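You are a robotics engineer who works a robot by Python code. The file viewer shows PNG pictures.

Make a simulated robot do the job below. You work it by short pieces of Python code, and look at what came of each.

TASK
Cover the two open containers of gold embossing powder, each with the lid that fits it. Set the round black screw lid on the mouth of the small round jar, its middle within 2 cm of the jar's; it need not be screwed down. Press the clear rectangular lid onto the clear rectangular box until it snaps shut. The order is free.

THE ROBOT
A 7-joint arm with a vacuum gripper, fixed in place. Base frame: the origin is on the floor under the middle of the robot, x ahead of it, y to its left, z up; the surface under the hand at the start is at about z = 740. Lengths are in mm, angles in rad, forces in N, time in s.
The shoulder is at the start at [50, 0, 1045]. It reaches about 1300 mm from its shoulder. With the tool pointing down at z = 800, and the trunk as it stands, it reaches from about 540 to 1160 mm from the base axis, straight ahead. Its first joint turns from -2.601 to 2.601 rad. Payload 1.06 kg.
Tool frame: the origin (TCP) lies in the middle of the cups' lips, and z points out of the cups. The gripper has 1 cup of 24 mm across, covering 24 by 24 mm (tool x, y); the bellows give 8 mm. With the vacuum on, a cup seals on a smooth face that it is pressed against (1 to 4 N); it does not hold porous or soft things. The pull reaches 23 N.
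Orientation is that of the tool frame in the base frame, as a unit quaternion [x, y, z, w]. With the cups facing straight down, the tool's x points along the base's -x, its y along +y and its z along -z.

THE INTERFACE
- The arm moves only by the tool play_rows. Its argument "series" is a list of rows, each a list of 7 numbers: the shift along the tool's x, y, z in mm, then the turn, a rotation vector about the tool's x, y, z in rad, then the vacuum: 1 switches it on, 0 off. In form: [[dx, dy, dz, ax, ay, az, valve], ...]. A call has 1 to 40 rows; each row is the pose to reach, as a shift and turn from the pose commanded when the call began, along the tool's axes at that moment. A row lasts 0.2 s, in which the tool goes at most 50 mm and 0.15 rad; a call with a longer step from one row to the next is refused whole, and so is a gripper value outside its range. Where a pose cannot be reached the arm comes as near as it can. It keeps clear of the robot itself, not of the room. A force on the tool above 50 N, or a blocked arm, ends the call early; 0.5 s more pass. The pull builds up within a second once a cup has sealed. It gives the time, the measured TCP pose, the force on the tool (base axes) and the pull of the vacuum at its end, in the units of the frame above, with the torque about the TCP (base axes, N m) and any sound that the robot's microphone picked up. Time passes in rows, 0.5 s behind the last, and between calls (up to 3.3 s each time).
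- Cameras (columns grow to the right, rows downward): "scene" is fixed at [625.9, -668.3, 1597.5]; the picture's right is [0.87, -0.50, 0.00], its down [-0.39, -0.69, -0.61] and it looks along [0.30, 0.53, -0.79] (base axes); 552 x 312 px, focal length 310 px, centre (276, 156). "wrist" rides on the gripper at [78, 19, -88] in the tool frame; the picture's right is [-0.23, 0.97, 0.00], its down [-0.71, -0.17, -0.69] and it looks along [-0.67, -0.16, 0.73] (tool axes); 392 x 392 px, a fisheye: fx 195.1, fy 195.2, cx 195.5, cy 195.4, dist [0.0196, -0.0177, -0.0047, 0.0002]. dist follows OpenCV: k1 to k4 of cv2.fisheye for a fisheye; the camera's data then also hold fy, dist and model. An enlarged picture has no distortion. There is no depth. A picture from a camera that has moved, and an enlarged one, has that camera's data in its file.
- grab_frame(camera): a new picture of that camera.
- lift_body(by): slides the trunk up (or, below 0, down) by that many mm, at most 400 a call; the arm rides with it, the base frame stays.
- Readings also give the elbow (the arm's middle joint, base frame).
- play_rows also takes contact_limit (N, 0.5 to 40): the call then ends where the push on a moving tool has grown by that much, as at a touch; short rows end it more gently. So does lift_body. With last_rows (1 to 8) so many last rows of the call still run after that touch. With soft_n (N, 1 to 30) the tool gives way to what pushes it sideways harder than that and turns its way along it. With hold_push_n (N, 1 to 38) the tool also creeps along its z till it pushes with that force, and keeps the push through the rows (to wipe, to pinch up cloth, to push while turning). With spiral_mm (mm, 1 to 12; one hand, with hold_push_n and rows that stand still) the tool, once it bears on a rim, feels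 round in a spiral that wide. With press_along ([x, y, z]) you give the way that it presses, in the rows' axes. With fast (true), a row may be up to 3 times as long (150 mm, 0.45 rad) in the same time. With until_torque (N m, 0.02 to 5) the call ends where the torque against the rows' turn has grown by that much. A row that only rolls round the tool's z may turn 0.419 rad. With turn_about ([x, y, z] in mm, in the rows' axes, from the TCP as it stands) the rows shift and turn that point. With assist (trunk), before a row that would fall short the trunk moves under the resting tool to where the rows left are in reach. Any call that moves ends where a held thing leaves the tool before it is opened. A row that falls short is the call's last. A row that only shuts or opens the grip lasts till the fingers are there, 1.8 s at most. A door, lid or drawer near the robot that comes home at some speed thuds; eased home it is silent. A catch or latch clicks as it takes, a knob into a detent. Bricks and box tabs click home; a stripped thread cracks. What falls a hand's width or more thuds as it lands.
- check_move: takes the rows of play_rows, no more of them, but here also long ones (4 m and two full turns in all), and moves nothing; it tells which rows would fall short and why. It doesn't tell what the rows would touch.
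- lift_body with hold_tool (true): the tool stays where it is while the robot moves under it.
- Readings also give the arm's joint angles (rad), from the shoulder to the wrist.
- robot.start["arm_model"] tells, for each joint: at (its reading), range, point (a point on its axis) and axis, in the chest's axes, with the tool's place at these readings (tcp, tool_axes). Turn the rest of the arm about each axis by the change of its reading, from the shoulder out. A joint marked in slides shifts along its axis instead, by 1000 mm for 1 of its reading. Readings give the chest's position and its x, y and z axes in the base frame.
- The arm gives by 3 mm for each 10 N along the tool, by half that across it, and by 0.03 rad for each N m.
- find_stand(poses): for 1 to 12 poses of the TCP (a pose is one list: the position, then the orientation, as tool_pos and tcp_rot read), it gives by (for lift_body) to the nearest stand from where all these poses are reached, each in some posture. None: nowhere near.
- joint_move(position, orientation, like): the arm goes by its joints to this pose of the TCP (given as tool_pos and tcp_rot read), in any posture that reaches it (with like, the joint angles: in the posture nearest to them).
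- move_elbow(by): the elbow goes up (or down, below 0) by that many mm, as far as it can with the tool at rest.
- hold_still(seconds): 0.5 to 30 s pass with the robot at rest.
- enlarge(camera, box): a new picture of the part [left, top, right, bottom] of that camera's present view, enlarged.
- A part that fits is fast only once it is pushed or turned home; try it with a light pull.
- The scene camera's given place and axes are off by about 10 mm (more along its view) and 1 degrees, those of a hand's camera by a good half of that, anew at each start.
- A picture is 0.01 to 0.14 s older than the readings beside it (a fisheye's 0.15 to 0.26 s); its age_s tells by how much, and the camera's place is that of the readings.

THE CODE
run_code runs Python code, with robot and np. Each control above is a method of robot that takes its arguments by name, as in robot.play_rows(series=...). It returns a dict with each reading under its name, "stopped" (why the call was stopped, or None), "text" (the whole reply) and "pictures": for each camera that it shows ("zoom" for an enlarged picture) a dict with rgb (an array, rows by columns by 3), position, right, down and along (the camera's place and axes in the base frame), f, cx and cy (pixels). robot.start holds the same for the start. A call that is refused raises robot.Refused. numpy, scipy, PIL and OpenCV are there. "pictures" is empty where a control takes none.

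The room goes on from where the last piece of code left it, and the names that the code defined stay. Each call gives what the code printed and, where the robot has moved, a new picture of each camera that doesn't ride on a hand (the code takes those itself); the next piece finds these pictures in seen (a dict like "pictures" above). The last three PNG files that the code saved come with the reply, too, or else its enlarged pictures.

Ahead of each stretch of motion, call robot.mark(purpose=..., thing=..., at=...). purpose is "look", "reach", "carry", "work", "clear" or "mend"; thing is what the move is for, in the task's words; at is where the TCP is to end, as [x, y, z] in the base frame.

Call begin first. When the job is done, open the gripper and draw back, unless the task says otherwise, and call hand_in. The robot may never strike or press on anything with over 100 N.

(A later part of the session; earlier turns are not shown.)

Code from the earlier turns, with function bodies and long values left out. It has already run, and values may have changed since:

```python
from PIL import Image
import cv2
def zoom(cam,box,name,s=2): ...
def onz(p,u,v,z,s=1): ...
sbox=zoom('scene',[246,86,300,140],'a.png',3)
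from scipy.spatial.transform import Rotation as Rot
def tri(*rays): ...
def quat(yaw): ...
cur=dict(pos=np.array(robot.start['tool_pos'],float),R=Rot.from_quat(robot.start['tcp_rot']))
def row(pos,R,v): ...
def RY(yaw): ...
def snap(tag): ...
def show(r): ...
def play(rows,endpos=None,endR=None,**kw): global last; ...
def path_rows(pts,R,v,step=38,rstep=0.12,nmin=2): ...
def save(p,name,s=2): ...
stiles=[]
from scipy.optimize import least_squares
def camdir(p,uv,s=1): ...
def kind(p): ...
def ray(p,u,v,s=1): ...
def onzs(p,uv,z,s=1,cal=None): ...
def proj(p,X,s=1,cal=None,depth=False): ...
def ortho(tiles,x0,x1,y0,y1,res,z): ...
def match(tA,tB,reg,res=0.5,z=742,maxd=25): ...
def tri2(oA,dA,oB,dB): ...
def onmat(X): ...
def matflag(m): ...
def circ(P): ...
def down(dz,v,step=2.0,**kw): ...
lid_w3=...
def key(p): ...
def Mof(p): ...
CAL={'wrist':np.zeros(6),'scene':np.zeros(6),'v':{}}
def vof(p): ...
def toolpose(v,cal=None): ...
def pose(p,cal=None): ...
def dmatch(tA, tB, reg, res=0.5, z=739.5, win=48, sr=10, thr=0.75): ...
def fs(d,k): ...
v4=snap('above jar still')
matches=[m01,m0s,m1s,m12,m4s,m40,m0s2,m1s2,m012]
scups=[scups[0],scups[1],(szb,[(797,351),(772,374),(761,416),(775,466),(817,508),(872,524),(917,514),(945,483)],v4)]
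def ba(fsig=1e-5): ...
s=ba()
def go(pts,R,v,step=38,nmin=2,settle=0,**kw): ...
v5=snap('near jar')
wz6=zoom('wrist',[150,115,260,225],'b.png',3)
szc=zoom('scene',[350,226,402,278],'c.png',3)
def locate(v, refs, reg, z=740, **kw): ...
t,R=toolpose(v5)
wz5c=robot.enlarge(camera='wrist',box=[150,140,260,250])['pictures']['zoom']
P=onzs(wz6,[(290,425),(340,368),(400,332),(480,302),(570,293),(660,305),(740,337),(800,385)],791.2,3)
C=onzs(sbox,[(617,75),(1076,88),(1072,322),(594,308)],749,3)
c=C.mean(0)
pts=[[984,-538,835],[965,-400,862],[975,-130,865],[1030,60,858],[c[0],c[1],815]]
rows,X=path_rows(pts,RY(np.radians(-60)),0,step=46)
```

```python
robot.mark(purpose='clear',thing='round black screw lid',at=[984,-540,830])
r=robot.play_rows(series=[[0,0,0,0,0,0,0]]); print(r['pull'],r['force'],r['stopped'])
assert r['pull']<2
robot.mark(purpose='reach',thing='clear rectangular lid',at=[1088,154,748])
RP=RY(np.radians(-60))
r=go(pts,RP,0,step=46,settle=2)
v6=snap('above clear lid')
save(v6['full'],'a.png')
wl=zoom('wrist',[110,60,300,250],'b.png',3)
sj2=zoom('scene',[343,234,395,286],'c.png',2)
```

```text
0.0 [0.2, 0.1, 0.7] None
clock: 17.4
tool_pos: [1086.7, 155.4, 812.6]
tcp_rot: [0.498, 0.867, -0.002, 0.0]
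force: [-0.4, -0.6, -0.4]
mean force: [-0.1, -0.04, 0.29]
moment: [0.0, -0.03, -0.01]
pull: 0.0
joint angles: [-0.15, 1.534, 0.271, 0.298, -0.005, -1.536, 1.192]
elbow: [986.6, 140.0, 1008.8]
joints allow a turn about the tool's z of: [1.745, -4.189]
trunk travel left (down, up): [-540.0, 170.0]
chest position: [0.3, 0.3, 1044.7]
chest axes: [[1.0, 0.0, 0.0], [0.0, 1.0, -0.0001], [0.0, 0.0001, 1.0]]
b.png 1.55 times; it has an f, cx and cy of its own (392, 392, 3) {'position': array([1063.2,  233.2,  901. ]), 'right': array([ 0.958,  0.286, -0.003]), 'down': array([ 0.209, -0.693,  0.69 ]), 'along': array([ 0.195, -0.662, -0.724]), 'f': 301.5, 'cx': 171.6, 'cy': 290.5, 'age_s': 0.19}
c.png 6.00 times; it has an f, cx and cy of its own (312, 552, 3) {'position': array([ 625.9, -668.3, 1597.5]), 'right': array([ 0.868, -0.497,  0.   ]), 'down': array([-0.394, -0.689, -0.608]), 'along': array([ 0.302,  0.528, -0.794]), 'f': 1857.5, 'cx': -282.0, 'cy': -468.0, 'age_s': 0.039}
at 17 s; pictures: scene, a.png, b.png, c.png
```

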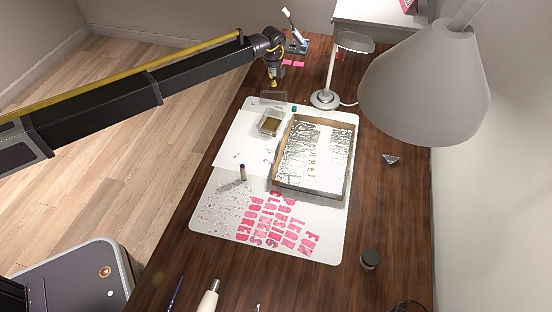

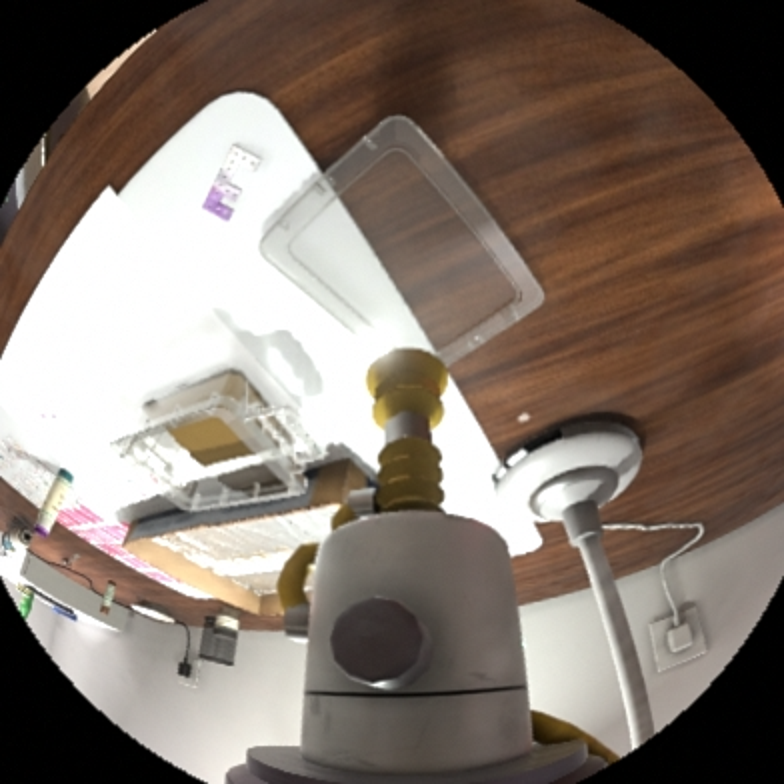

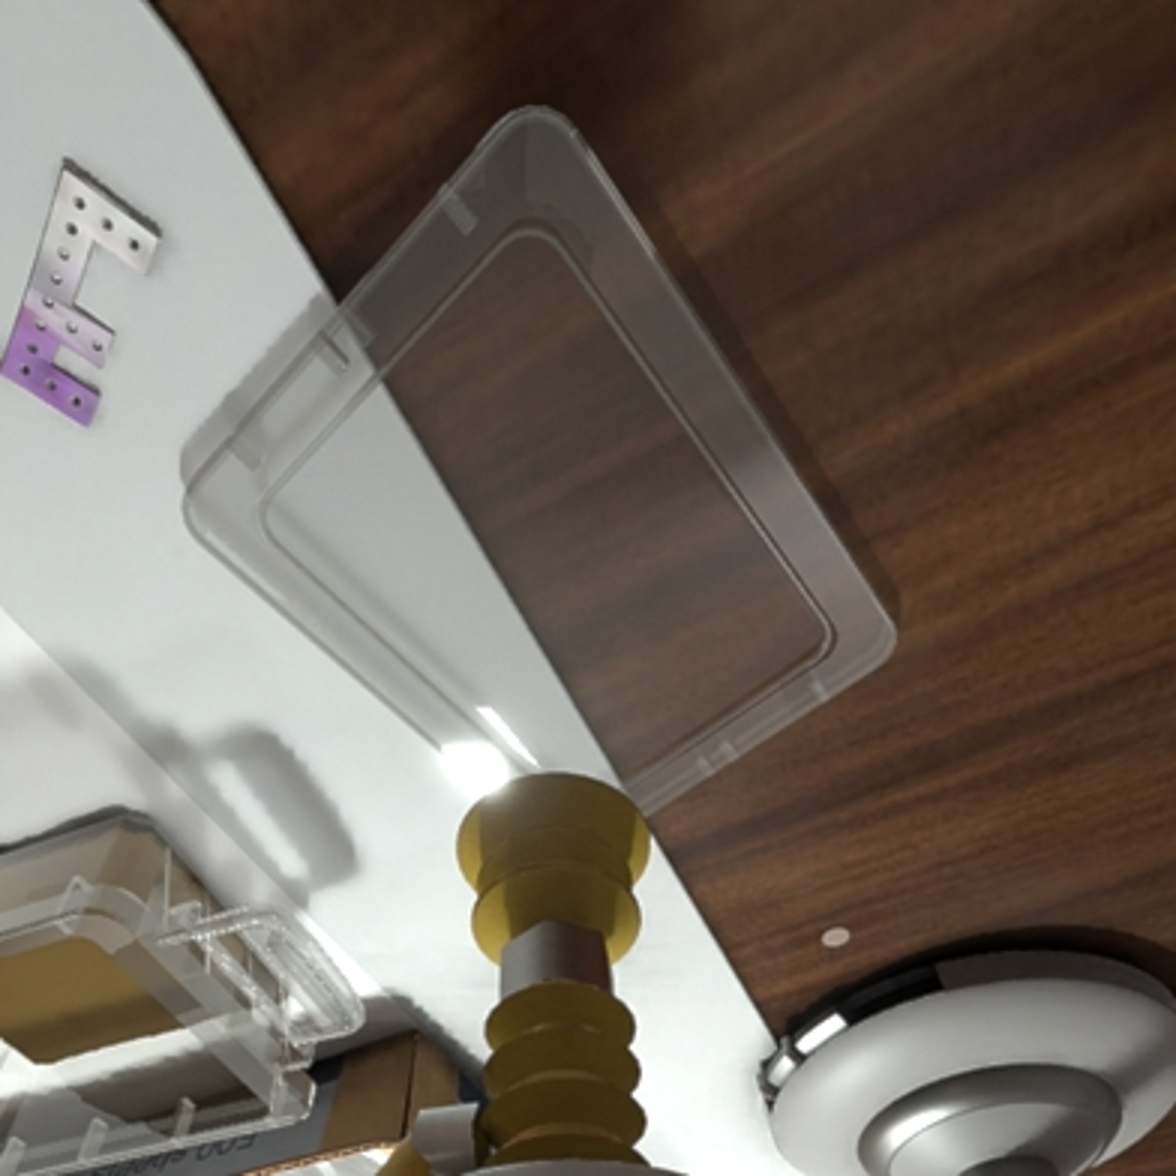

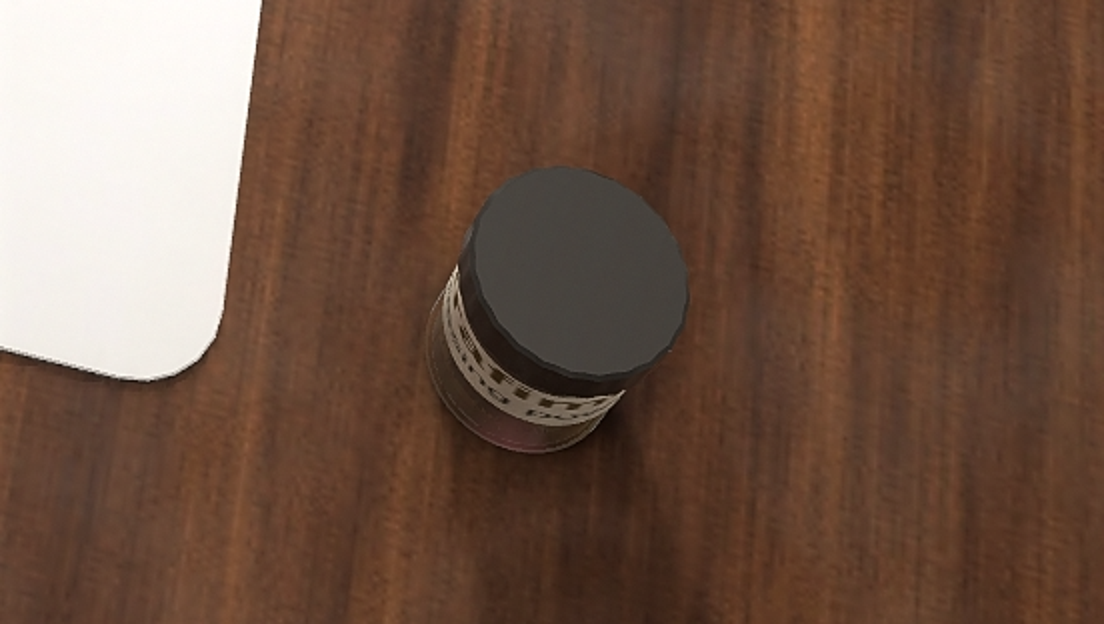

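```python
sc6=zoom('scene',[246,66,298,118],'a.png',3)
wb6=zoom('wrist',[50,168,170,278],'b.png',3)
wl6=zoom('wrist',[125,50,278,195],'c.png',3)
m6s,ims=dmatch(v6['tiles'],stiles,(880,1350,-20,400),z=740.5,sr=14,thr=0.7)
```

```text
a.png 6.00 times; it has an f, cx and cy of its own (312, 552, 3) {'position': array([ 625.9, -668.3, 1597.5]), 'right': array([ 0.868, -0.497,  0.   ]), 'down': array([-0.394, -0.689, -0.608]), 'along': array([ 0.302,  0.528, -0.794]), 'f': 1857.5, 'cx': 300.0, 'cy': 540.0, 'age_s': 0.039}
b.png 2.32 times; it has an f, cx and cy of its own (392, 392, 3) {'position': array([1063.2,  233.2,  901. ]), 'right': array([ 0.958,  0.286, -0.003]), 'down': array([ 0.209, -0.693,  0.69 ]), 'along': array([ 0.195, -0.662, -0.724]), 'f': 451.7, 'cx': 451.5, 'cy': 107.1, 'age_s': 0.19}
c.png 1.93 times; it has an f, cx and cy of its own (392, 392, 3) {'position': array([1063.2,  233.2,  901. ]), 'right': array([ 0.958,  0.286, -0.003]), 'down': array([ 0.209, -0.693,  0.69 ]), 'along': array([ 0.195, -0.662, -0.724]), 'f': 377.4, 'cx': 178.1, 'cy': 384.5, 'age_s': 0.19}
dense 281 236 [ 1.703 -4.054  0.   ]
at 17 s; pictures: a.png, b.png, c.png
```

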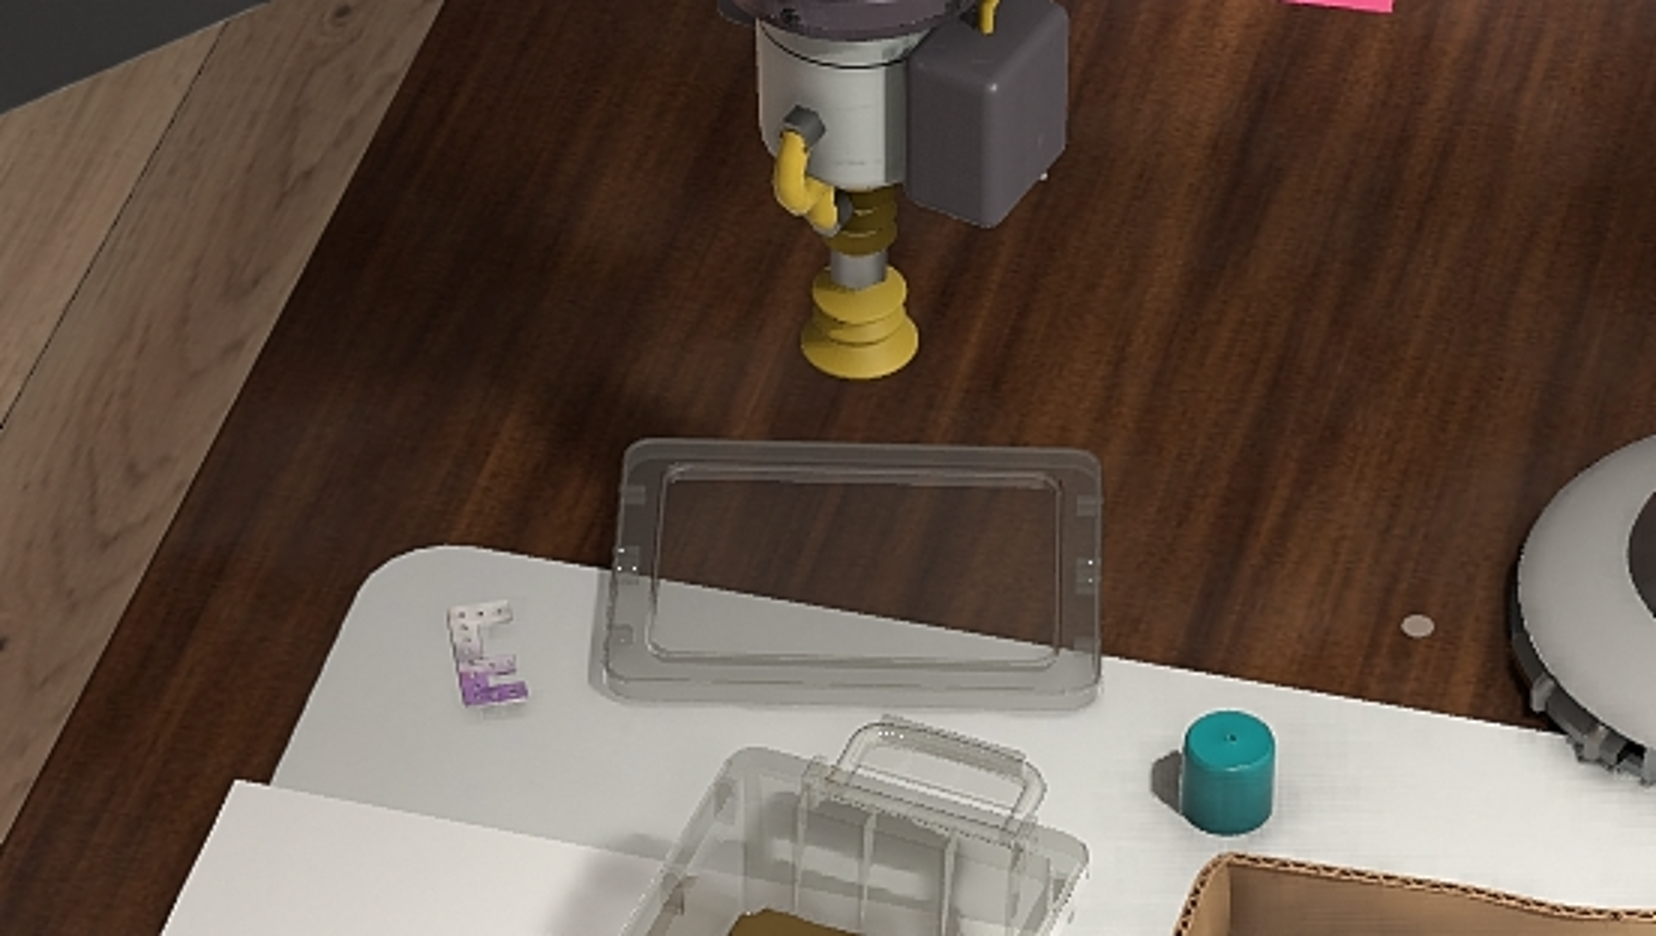

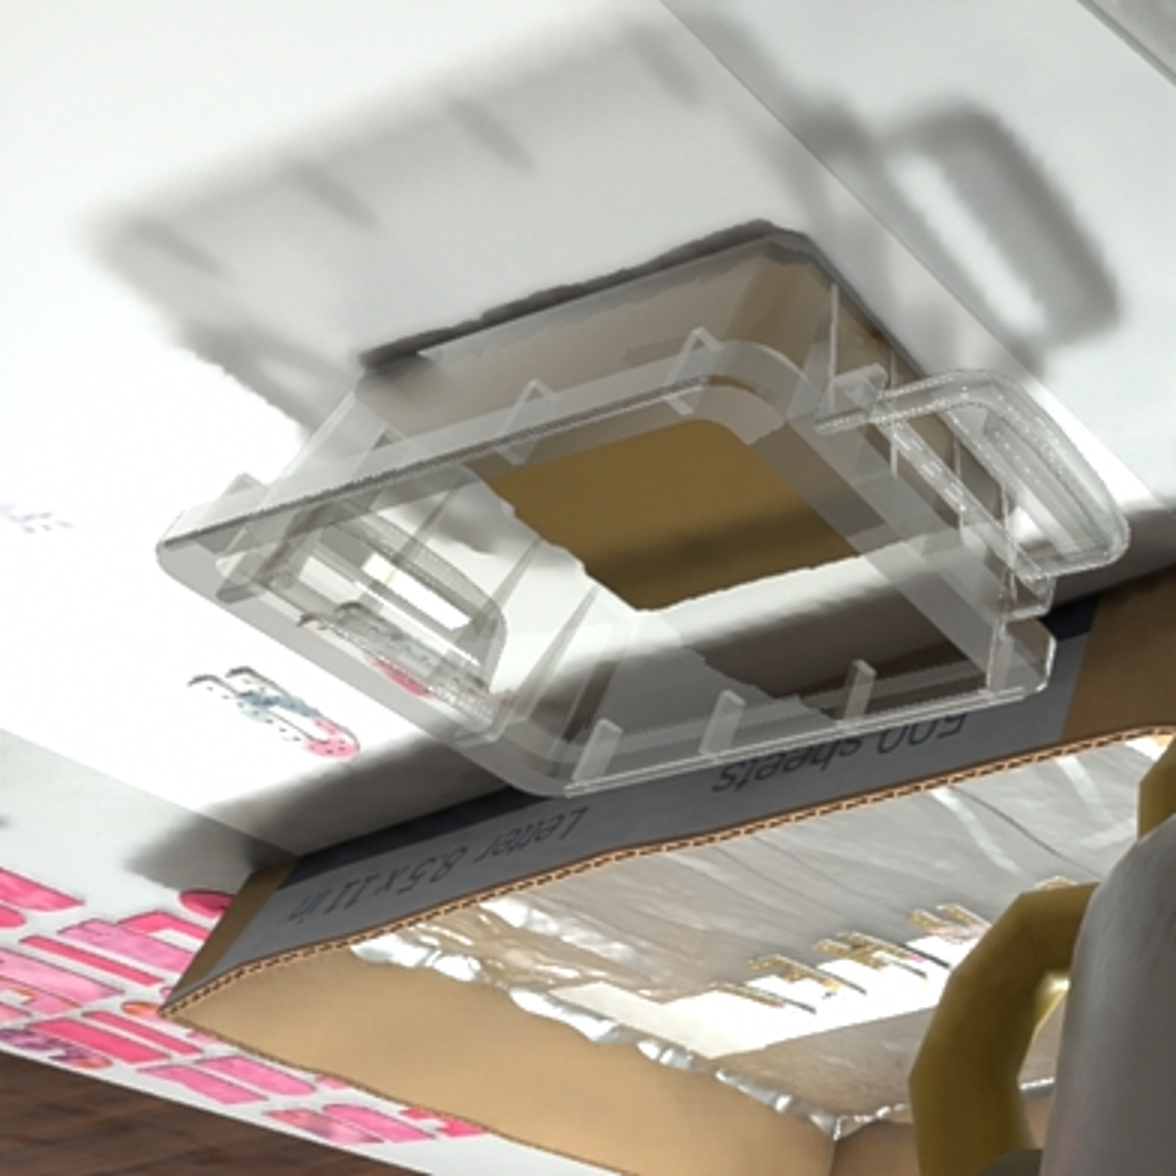

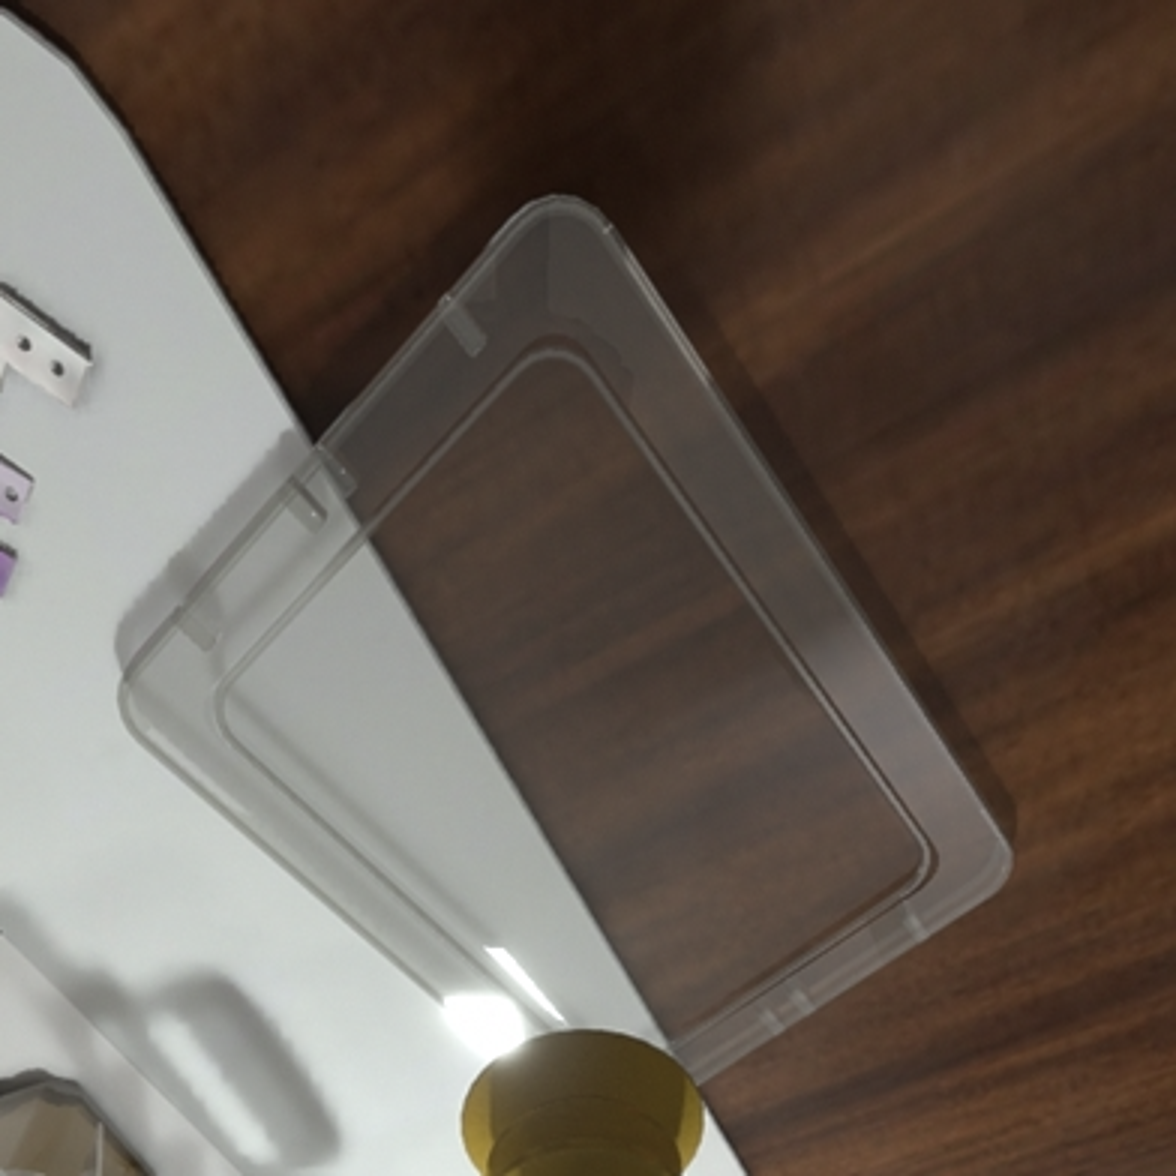

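```python
E=onzs(sbox,[(480,182),(1480,355),(280,400),(360,225)],742.2,3); print(E)
a_=np.array([595,-195.]); print((E[:,:2]-a_)@np.array([[0.705,-0.709],[0.709,0.705]]).T)
n_=np.array([-(E[1]-E[0])[1],(E[1]-E[0])[0]]); n_/=np.linalg.norm(n_)
def onmat(X):
    e1=np.array([0.705,-0.709]); e2=np.array([0.709,0.705])
    u=(X[:,:2]-a_)@e1; v=(X[:,:2]-a_)@e2
    return (u>0)&(u<445)&(v>0)&((X[:,:2]-E[0,:2])@n_<0)
def filt(m,f):
    o,M=pose(m[0]); d=m[1]@M.T; X=o+d*((741-o[2])/d[:,2])[:,None]; k=f(X); return (m[0],m[1][k],m[2],m[3][k])
m6s=filt(m6s,lambda X:(np.linalg.norm(X[:,:2]-[1087,154],axis=1)>80)&(np.linalg.norm(X[:,:2]-[1000,10],axis=1)>90)&(np.linalg.norm(X[:,:2]-[1260,40],axis=1)>90)); print(len(m6s[1]))
matches.append(m6s)
scups.append((sc6,[(810,320),(801,340),(810,361),(833,375),(860,379),(888,374),(910,360),(919,339),(910,319)],v6))
v5['loose']=3
s=ba()
def grid(im,reg,res,stp=10):
    im=im.copy()
    for x in range(int(np.ceil(reg[0]/stp)*stp),int(reg[1]),stp):
        for y in range(int(np.ceil(reg[2]/stp)*stp),int(reg[3]),stp):
            cv2.circle(im,(int(round((x-reg[0])/res)),int(round((reg[3]-y)/res))),1,(255,0,0),-1)
    return im
def fine(l,t,r_,b,sz=64,st=44):
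    return [robot.enlarge(camera='wrist',box=[x,y,x+sz,y+sz])['pictures']['zoom'] for y in range(t,b-sz+st,st) for x in range(l,r_-sz+st,st)]
v6['fine']=fine(40,45,290,275)
def rect(tiles,c,ang,hw,hh,res,z,slope=(0,0)):
    us=np.arange(-hw,hw+1e-6,res); vs=np.arange(hh,-hh-1e-6,-res); U,V=np.meshgrid(us,vs); ca,sa=np.cos(ang),np.sin(ang)
    G=np.stack([c[0]+U*ca-V*sa,c[1]+U*sa+V*ca,z+U*slope[0]+V*slope[1]],-1).reshape(-1,3)
    out=np.zeros(U.shape+(3,)); W=np.zeros(U.shape)
    for p in tiles:
        uv,dz=proj(p,G,depth=True); uv=uv.reshape(U.shape+(2,)).astype(np.float32); h,w_=p['rgb'].shape[:2]
        wt=np.clip(np.minimum(np.minimum(uv[...,0],w_-1-uv[...,0]),np.minimum(uv[...,1],h-1-uv[...,1])),0,100)*(dz.reshape(W.shape)>0)*(p['f']/500)**4
        if wt.max()==0: continue
        out+=cv2.remap(np.ascontiguousarray(p['rgb']),np.clip(uv[...,0],-5,2000),np.clip(uv[...,1],-5,2000),cv2.INTER_CUBIC)*wt[...,None]; W+=wt
    return (out/np.maximum(W,1e-9)[...,None]).astype(np.uint8)
def enh(im): 
    return (255*(im/255.)**0.75).astype(np.uint8)
A0=np.radians(-32.3)
Image.fromarray(enh(rect(v6['fine'],[1087,156],A0,65,50,0.1,748))).save('a.png')
Image.fromarray(enh(rect([sbox,sc6],[1087,156],A0,65,50,0.1,748))).save('b.png')
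```

```text
[[1021.384  206.427  742.2  ]
 [1190.347   42.976  742.2  ]
 [ 949.531  164.661  742.2  ]
 [ 990.722  207.185  742.2  ]]
[[ 15.989 585.312]
 [250.994 589.874]
 [ -5.055 504.924]
 [ -6.165 564.107]]
225
cost 424.9808920501465 wrist [-4.963  0.959  2.124] [-1.164  0.257 -8.385] scene [ 0.441  0.073 13.889] [-0.074 -1.049 -0.095] zt,zm,rc [739.667   2.292  12.549] [0.465 0.052 0.039]
[0.51, 0.63, 0.55, 0.27, 0.11, 0.09, 0.14, 0.12, 0.12, 0.07, 0.39, 0.09, 0.5, 0.43, 0.35, 0.15, 0.14]
start [ 577.311 -354.914  961.152] [-0.126 -0.146 -0.379] [-0.429  0.533  0.165]
above black lid [ 750.736 -444.761  806.355] [-1.868  1.06   1.397] [0.342 1.309 0.382]
on black lid [ 758.773 -445.877  751.342] [-0.35   0.03  -0.269] [-0.248  1.061  0.542]
above jar [ 982.605 -543.56   849.982] [ 0.  0. -0.] [-0.  0. -0.]
above jar still [ 981.406 -543.54   850.143] [0.253 0.537 0.114] [ 0.387 -0.142 -0.109]
near jar [ 985.794 -540.81   807.972] [ 0. -0.  0.] [-0. -0.  0.]
above clear lid [1086.695  154.943  813.111] [ 0.139 -0.562  0.275] [-0.369 -0.922  0.264]
at 17 s; pictures: a.png, b.png
```

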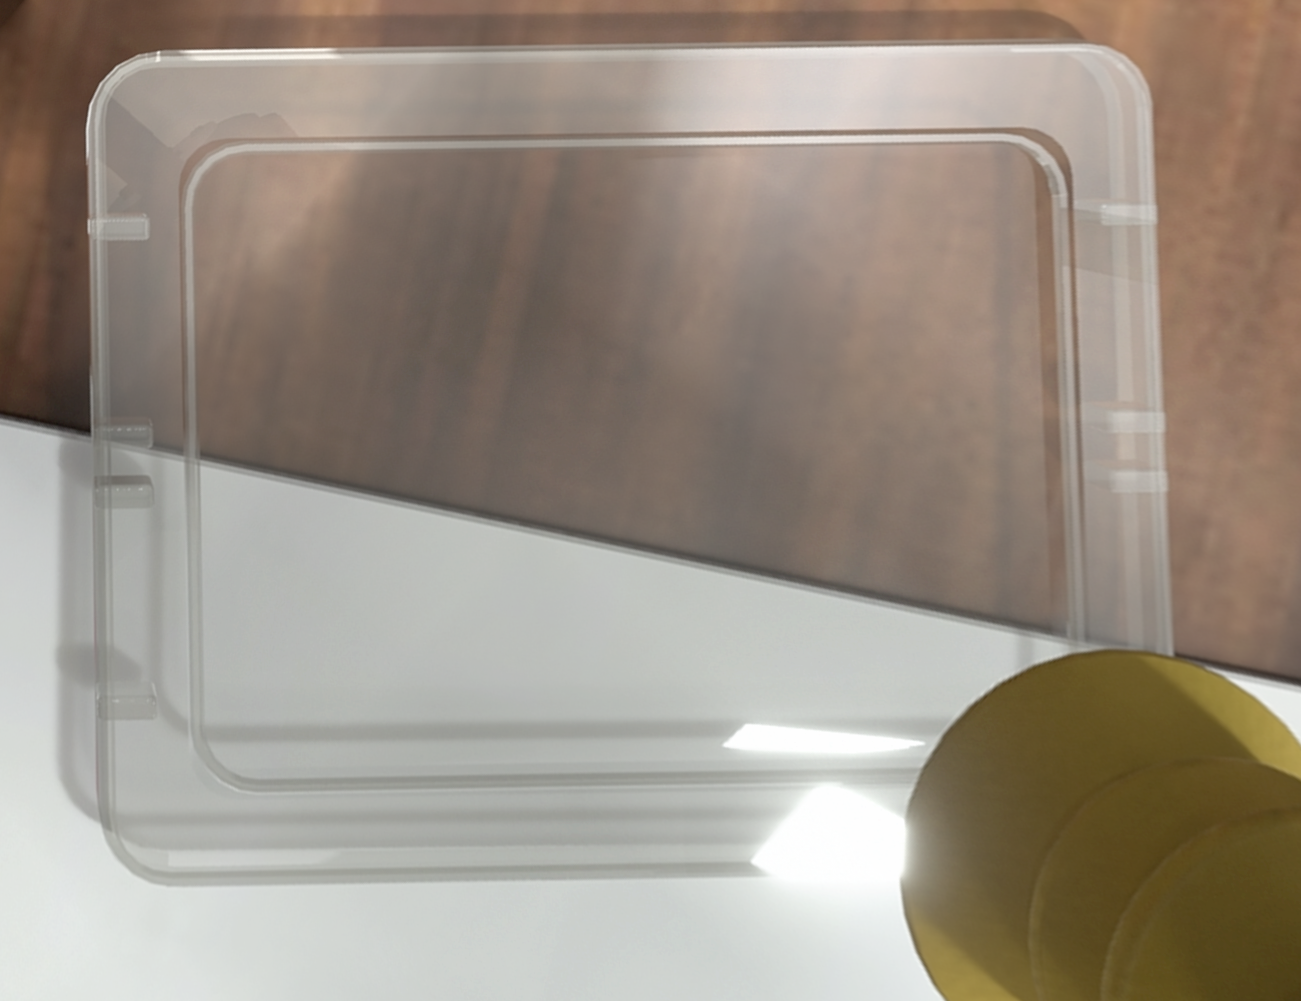

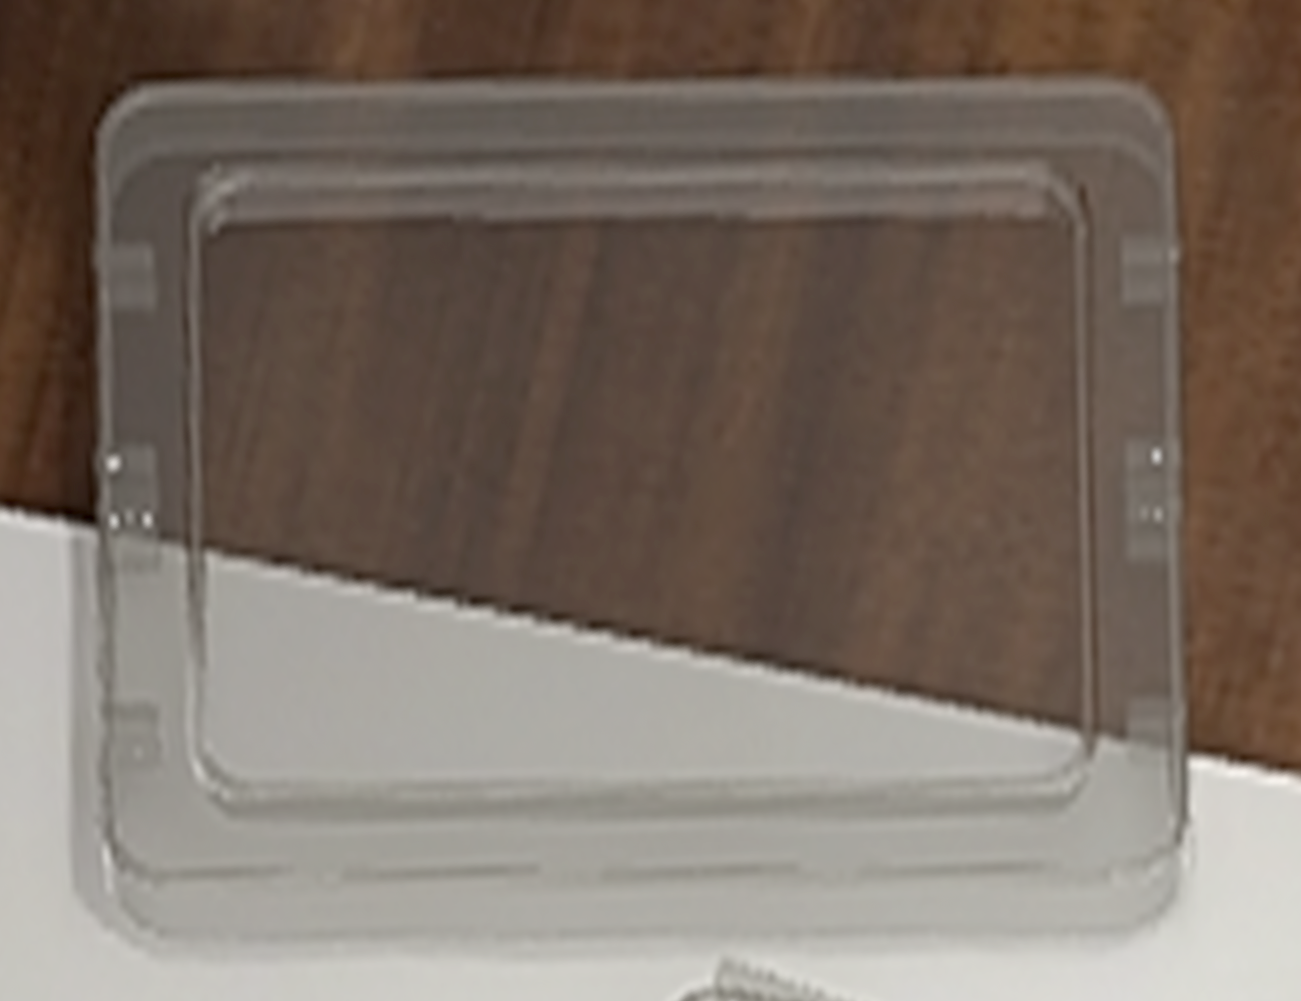

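```python
def rpts(px,c,ang,hw,hh,res,z):
    px=np.array(px,float); U=px[:,0]*res-hw; V=hh-px[:,1]*res; ca,sa=np.cos(ang),np.sin(ang)
    return np.stack([c[0]+U*ca-V*sa,c[1]+U*sa+V*ca,np.full(len(U),z)],1)
def fitrect(obs,x0,fix={},pr=True):
    # obs: (camera origin, points, side) ; x = cx,cy,z,yaw,rx,ry,L,W
    def full(y):
        x=np.array(x0,float); x[free]=y
        for k,v in fix.items(): x[k]=v
        return x
    free=[i for i in range(8) if i not in fix]
    def res(y):
        x=full(y); R=Rot.from_euler('z',x[3])*Rot.from_rotvec([x[4],x[5],0]); out=[]
        for o,P,side in obs:
            ol=R.inv().apply(o-x[:3]); d=R.inv().apply(P-o); Q=ol+d*(-ol[2]/d[:,2])[:,None]
            out.append({'t':Q[:,1]-x[7]/2,'b':Q[:,1]+x[7]/2,'l':Q[:,0]+x[6]/2,'r':Q[:,0]-x[6]/2}[side])
        return np.concatenate(out)
    q=least_squares(res,np.array(x0,float)[free]); x=full(q.x)
    if pr: print(x[:3],np.degrees(x[3:6]),x[6:],'rms',np.sqrt(np.mean(q.fun**2)).round(2))
    return x
G=([1087,156],A0,65,50,0.1,748)
ow=pose(v6['full'])[0]; os_=pose(sbox)[0]
def mk(o,G,d): return [(o,rpts(p,*G),k) for k,p in d.items()]
ob=mk(ow,G,dict(t=[(160,53),(1090,45)],l=[(88,130),(101,820)],b=[(180,885),(750,876)],r=[(1152,110),(1174,650)]))+mk(os_,G,dict(t=[(160,86),(1110,77)],l=[(97,140),(103,820)],r=[(1173,130),(1188,810)],b=[(180,883),(1000,870)]))
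xl=fitrect(ob,[1087,156,748,A0,0,0,107,83])
ob=mk(ow,G,dict(t=[(250,147),(1010,137)],l=[(188,210),(198,730)],b=[(260,786),(900,777)],r=[(1064,220),(1079,630)]))+mk(os_,G,dict(t=[(260,178),(1020,169)],l=[(194,240),(200,730)],r=[(1083,240),(1092,720)],b=[(260,790),(1020,778)]))
xl2=fitrect(ob,[1087,156,748,A0,0,0,88,64])
AB=np.radians(38.7)
GB=([1001,17],AB,75,55,0.1,790)
Image.fromarray(rect(v6['fine'],*GB)).save('a.png')
Image.fromarray(rect([sbox],*GB)).save('b.png')
print(Rot.from_euler('z',-AB).apply(ow-[1001,17,790]),Rot.from_euler('z',-AB).apply(os_-[1001,17,790]))
```

```text
[1087.965  159.789  746.599] [-31.456  -2.026   0.18 ] [108.255  82.873] rms 0.2
[1088.17   159.703  746.539] [-31.428  -2.113   0.134] [89.05  63.831] rms 0.13
[178.188 128.573 109.411] [-713.248 -297.634  796.433]
at 17 s; pictures: a.png, b.png
```

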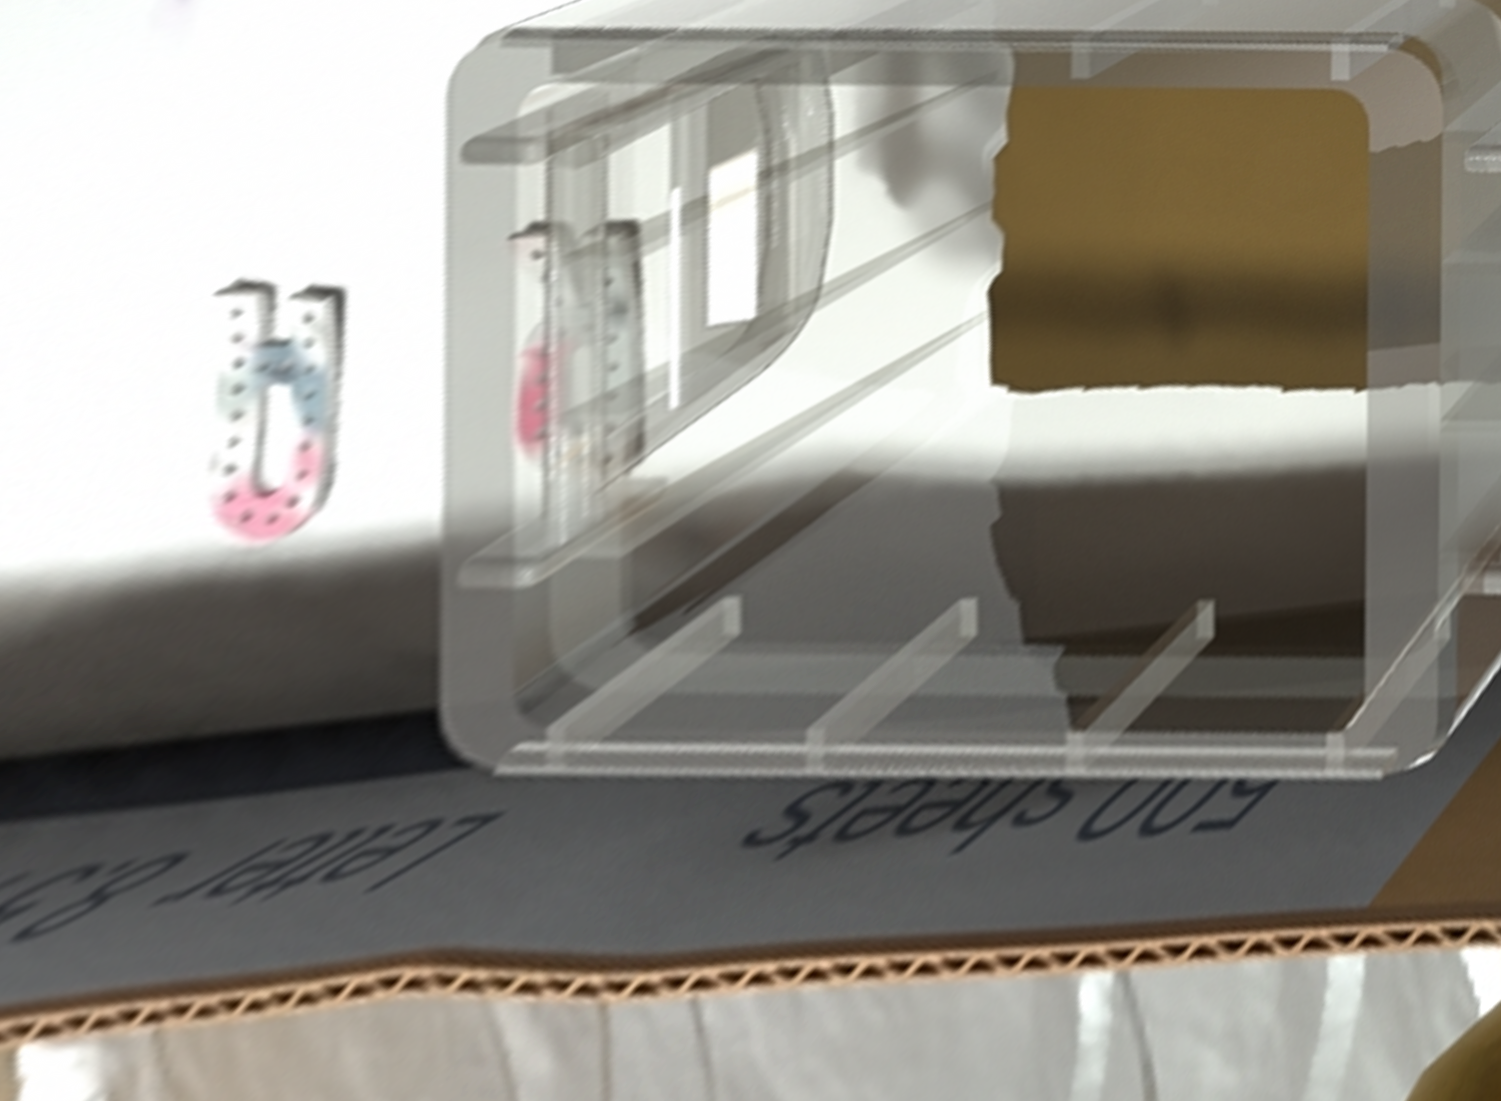

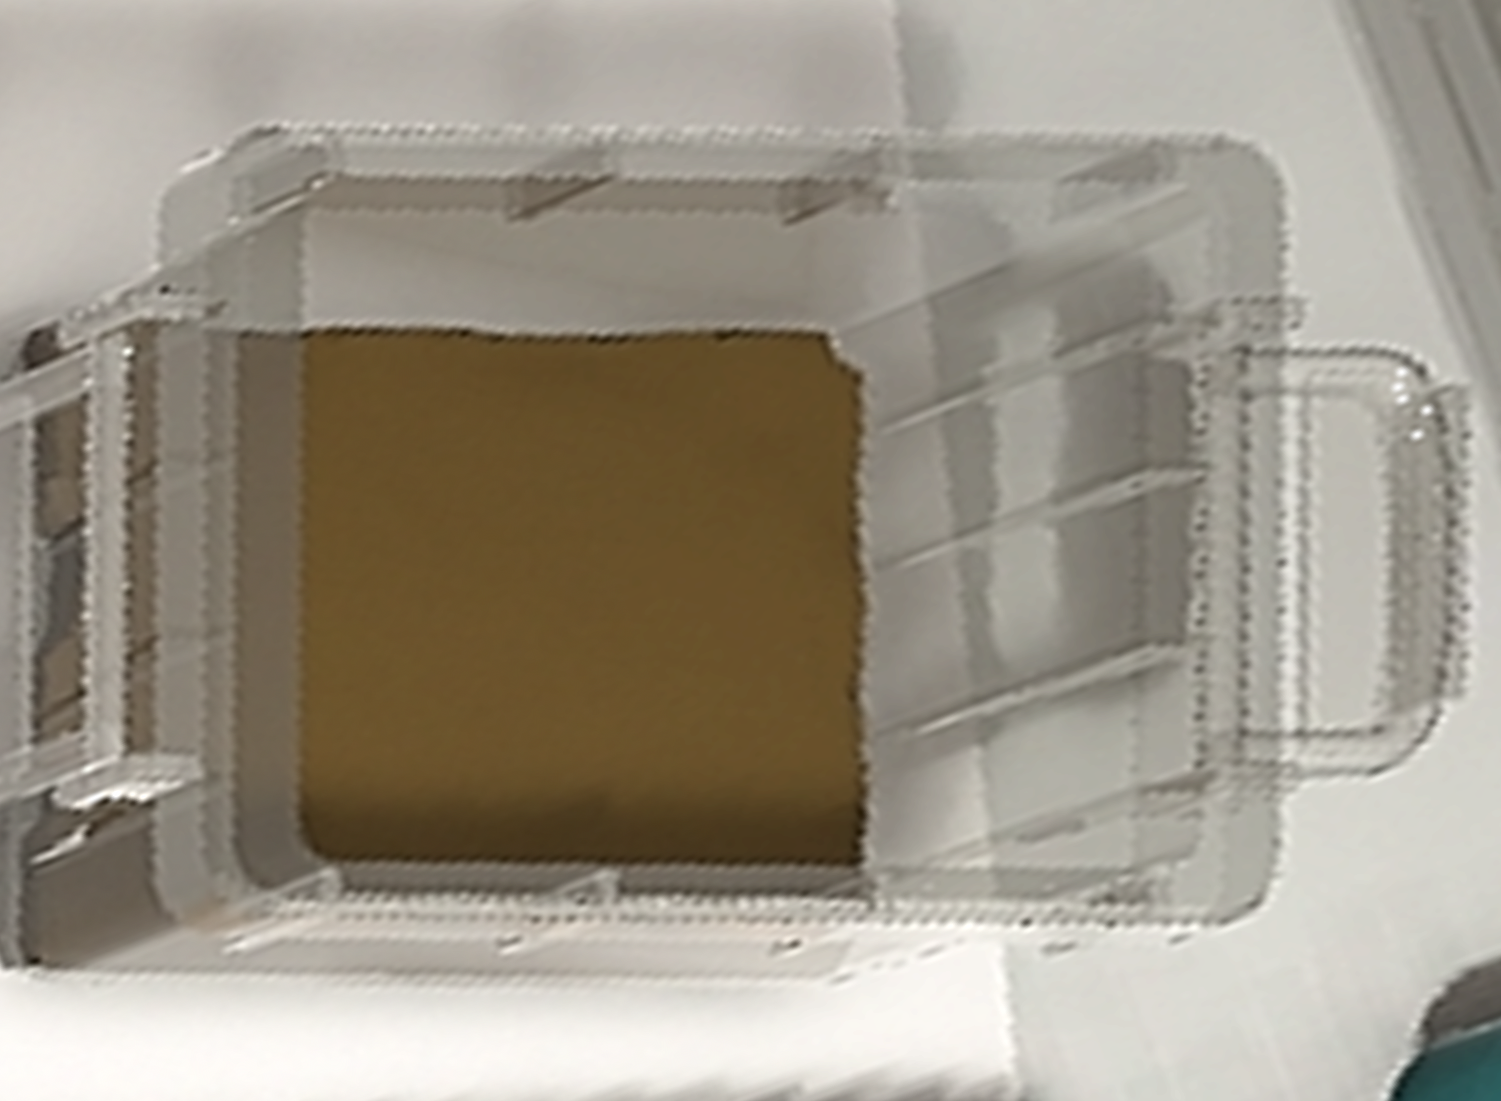

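```python
obb=mk(ow,GB,dict(t=[(700,84),(1300,87)],r=[(1368,150),(1364,680)],l=[(516,150),(512,680)],b=[(600,730),(1300,733)]))+mk(os_,GB,dict(l=[(303,250),(299,820)],b=[(350,859),(850,865)],t=[(350,177),(1000,182)]))
xb=fitrect(obb,[1001,17,785,AB,0,0,90,70],{4:0,5:0})
obb2=mk(ow,GB,dict(t=[(700,38),(1300,42)],r=[(1442,120),(1437,700)],l=[(444,120),(439,700)],b=[(600,771),(1300,775)]))+mk(os_,GB,dict(l=[(236,350),(233,800)],r=[(1286,220),(1281,850)],t=[(350,129),(1200,136)]))
xb2=fitrect(obb2,[1001,17,785,AB,0,0,104,78],{4:0,5:0})
GB2=(xb[:2],xb[3],85,50,0.125,xb[2])
def outline(im,G,x,L=None,W=None,col=(255,0,0)):
    im=np.ascontiguousarray(im); c,ang,hw,hh,res,z=G; L=L or x[6];W=W or x[7]
    P=Rot.from_euler('z',x[3]).apply([[-L/2,-W/2,0],[L/2,-W/2,0],[L/2,W/2,0],[-L/2,W/2,0]])+[x[0]-c[0],x[1]-c[1],0]
    P=Rot.from_euler('z',-ang).apply(P); px=np.c_[(P[:,0]+hw)/res,(hh-P[:,1])/res]
    cv2.polylines(im,[np.round(px).astype(np.int32)],True,col,1); return im
Image.fromarray(outline(rect(v6['fine'],*GB2),GB2,xb)).save('a.png')
Image.fromarray(outline(rect([sbox],*GB2),GB2,xb)).save('b.png')
wh=zoom('wrist',[112,185,176,249],'c.png',3)
```

```text
[1003.158   26.234  782.063] [38.311  0.     0.   ] [91.377 69.151] rms 0.09
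[1003.25    26.722  782.272] [38.286  0.     0.   ] [106.366  78.258] rms 0.23
c.png 5.48 times; it has an f, cx and cy of its own (392, 392, 3) {'position': array([1063.2,  233.2,  901. ]), 'right': array([ 0.958,  0.286, -0.003]), 'down': array([ 0.209, -0.693,  0.69 ]), 'along': array([ 0.195, -0.662, -0.724]), 'f': 1069.4, 'cx': 499.3, 'cy': 66.1, 'age_s': 0.19}
at 17 s; pictures: a.png, b.png, c.png
```

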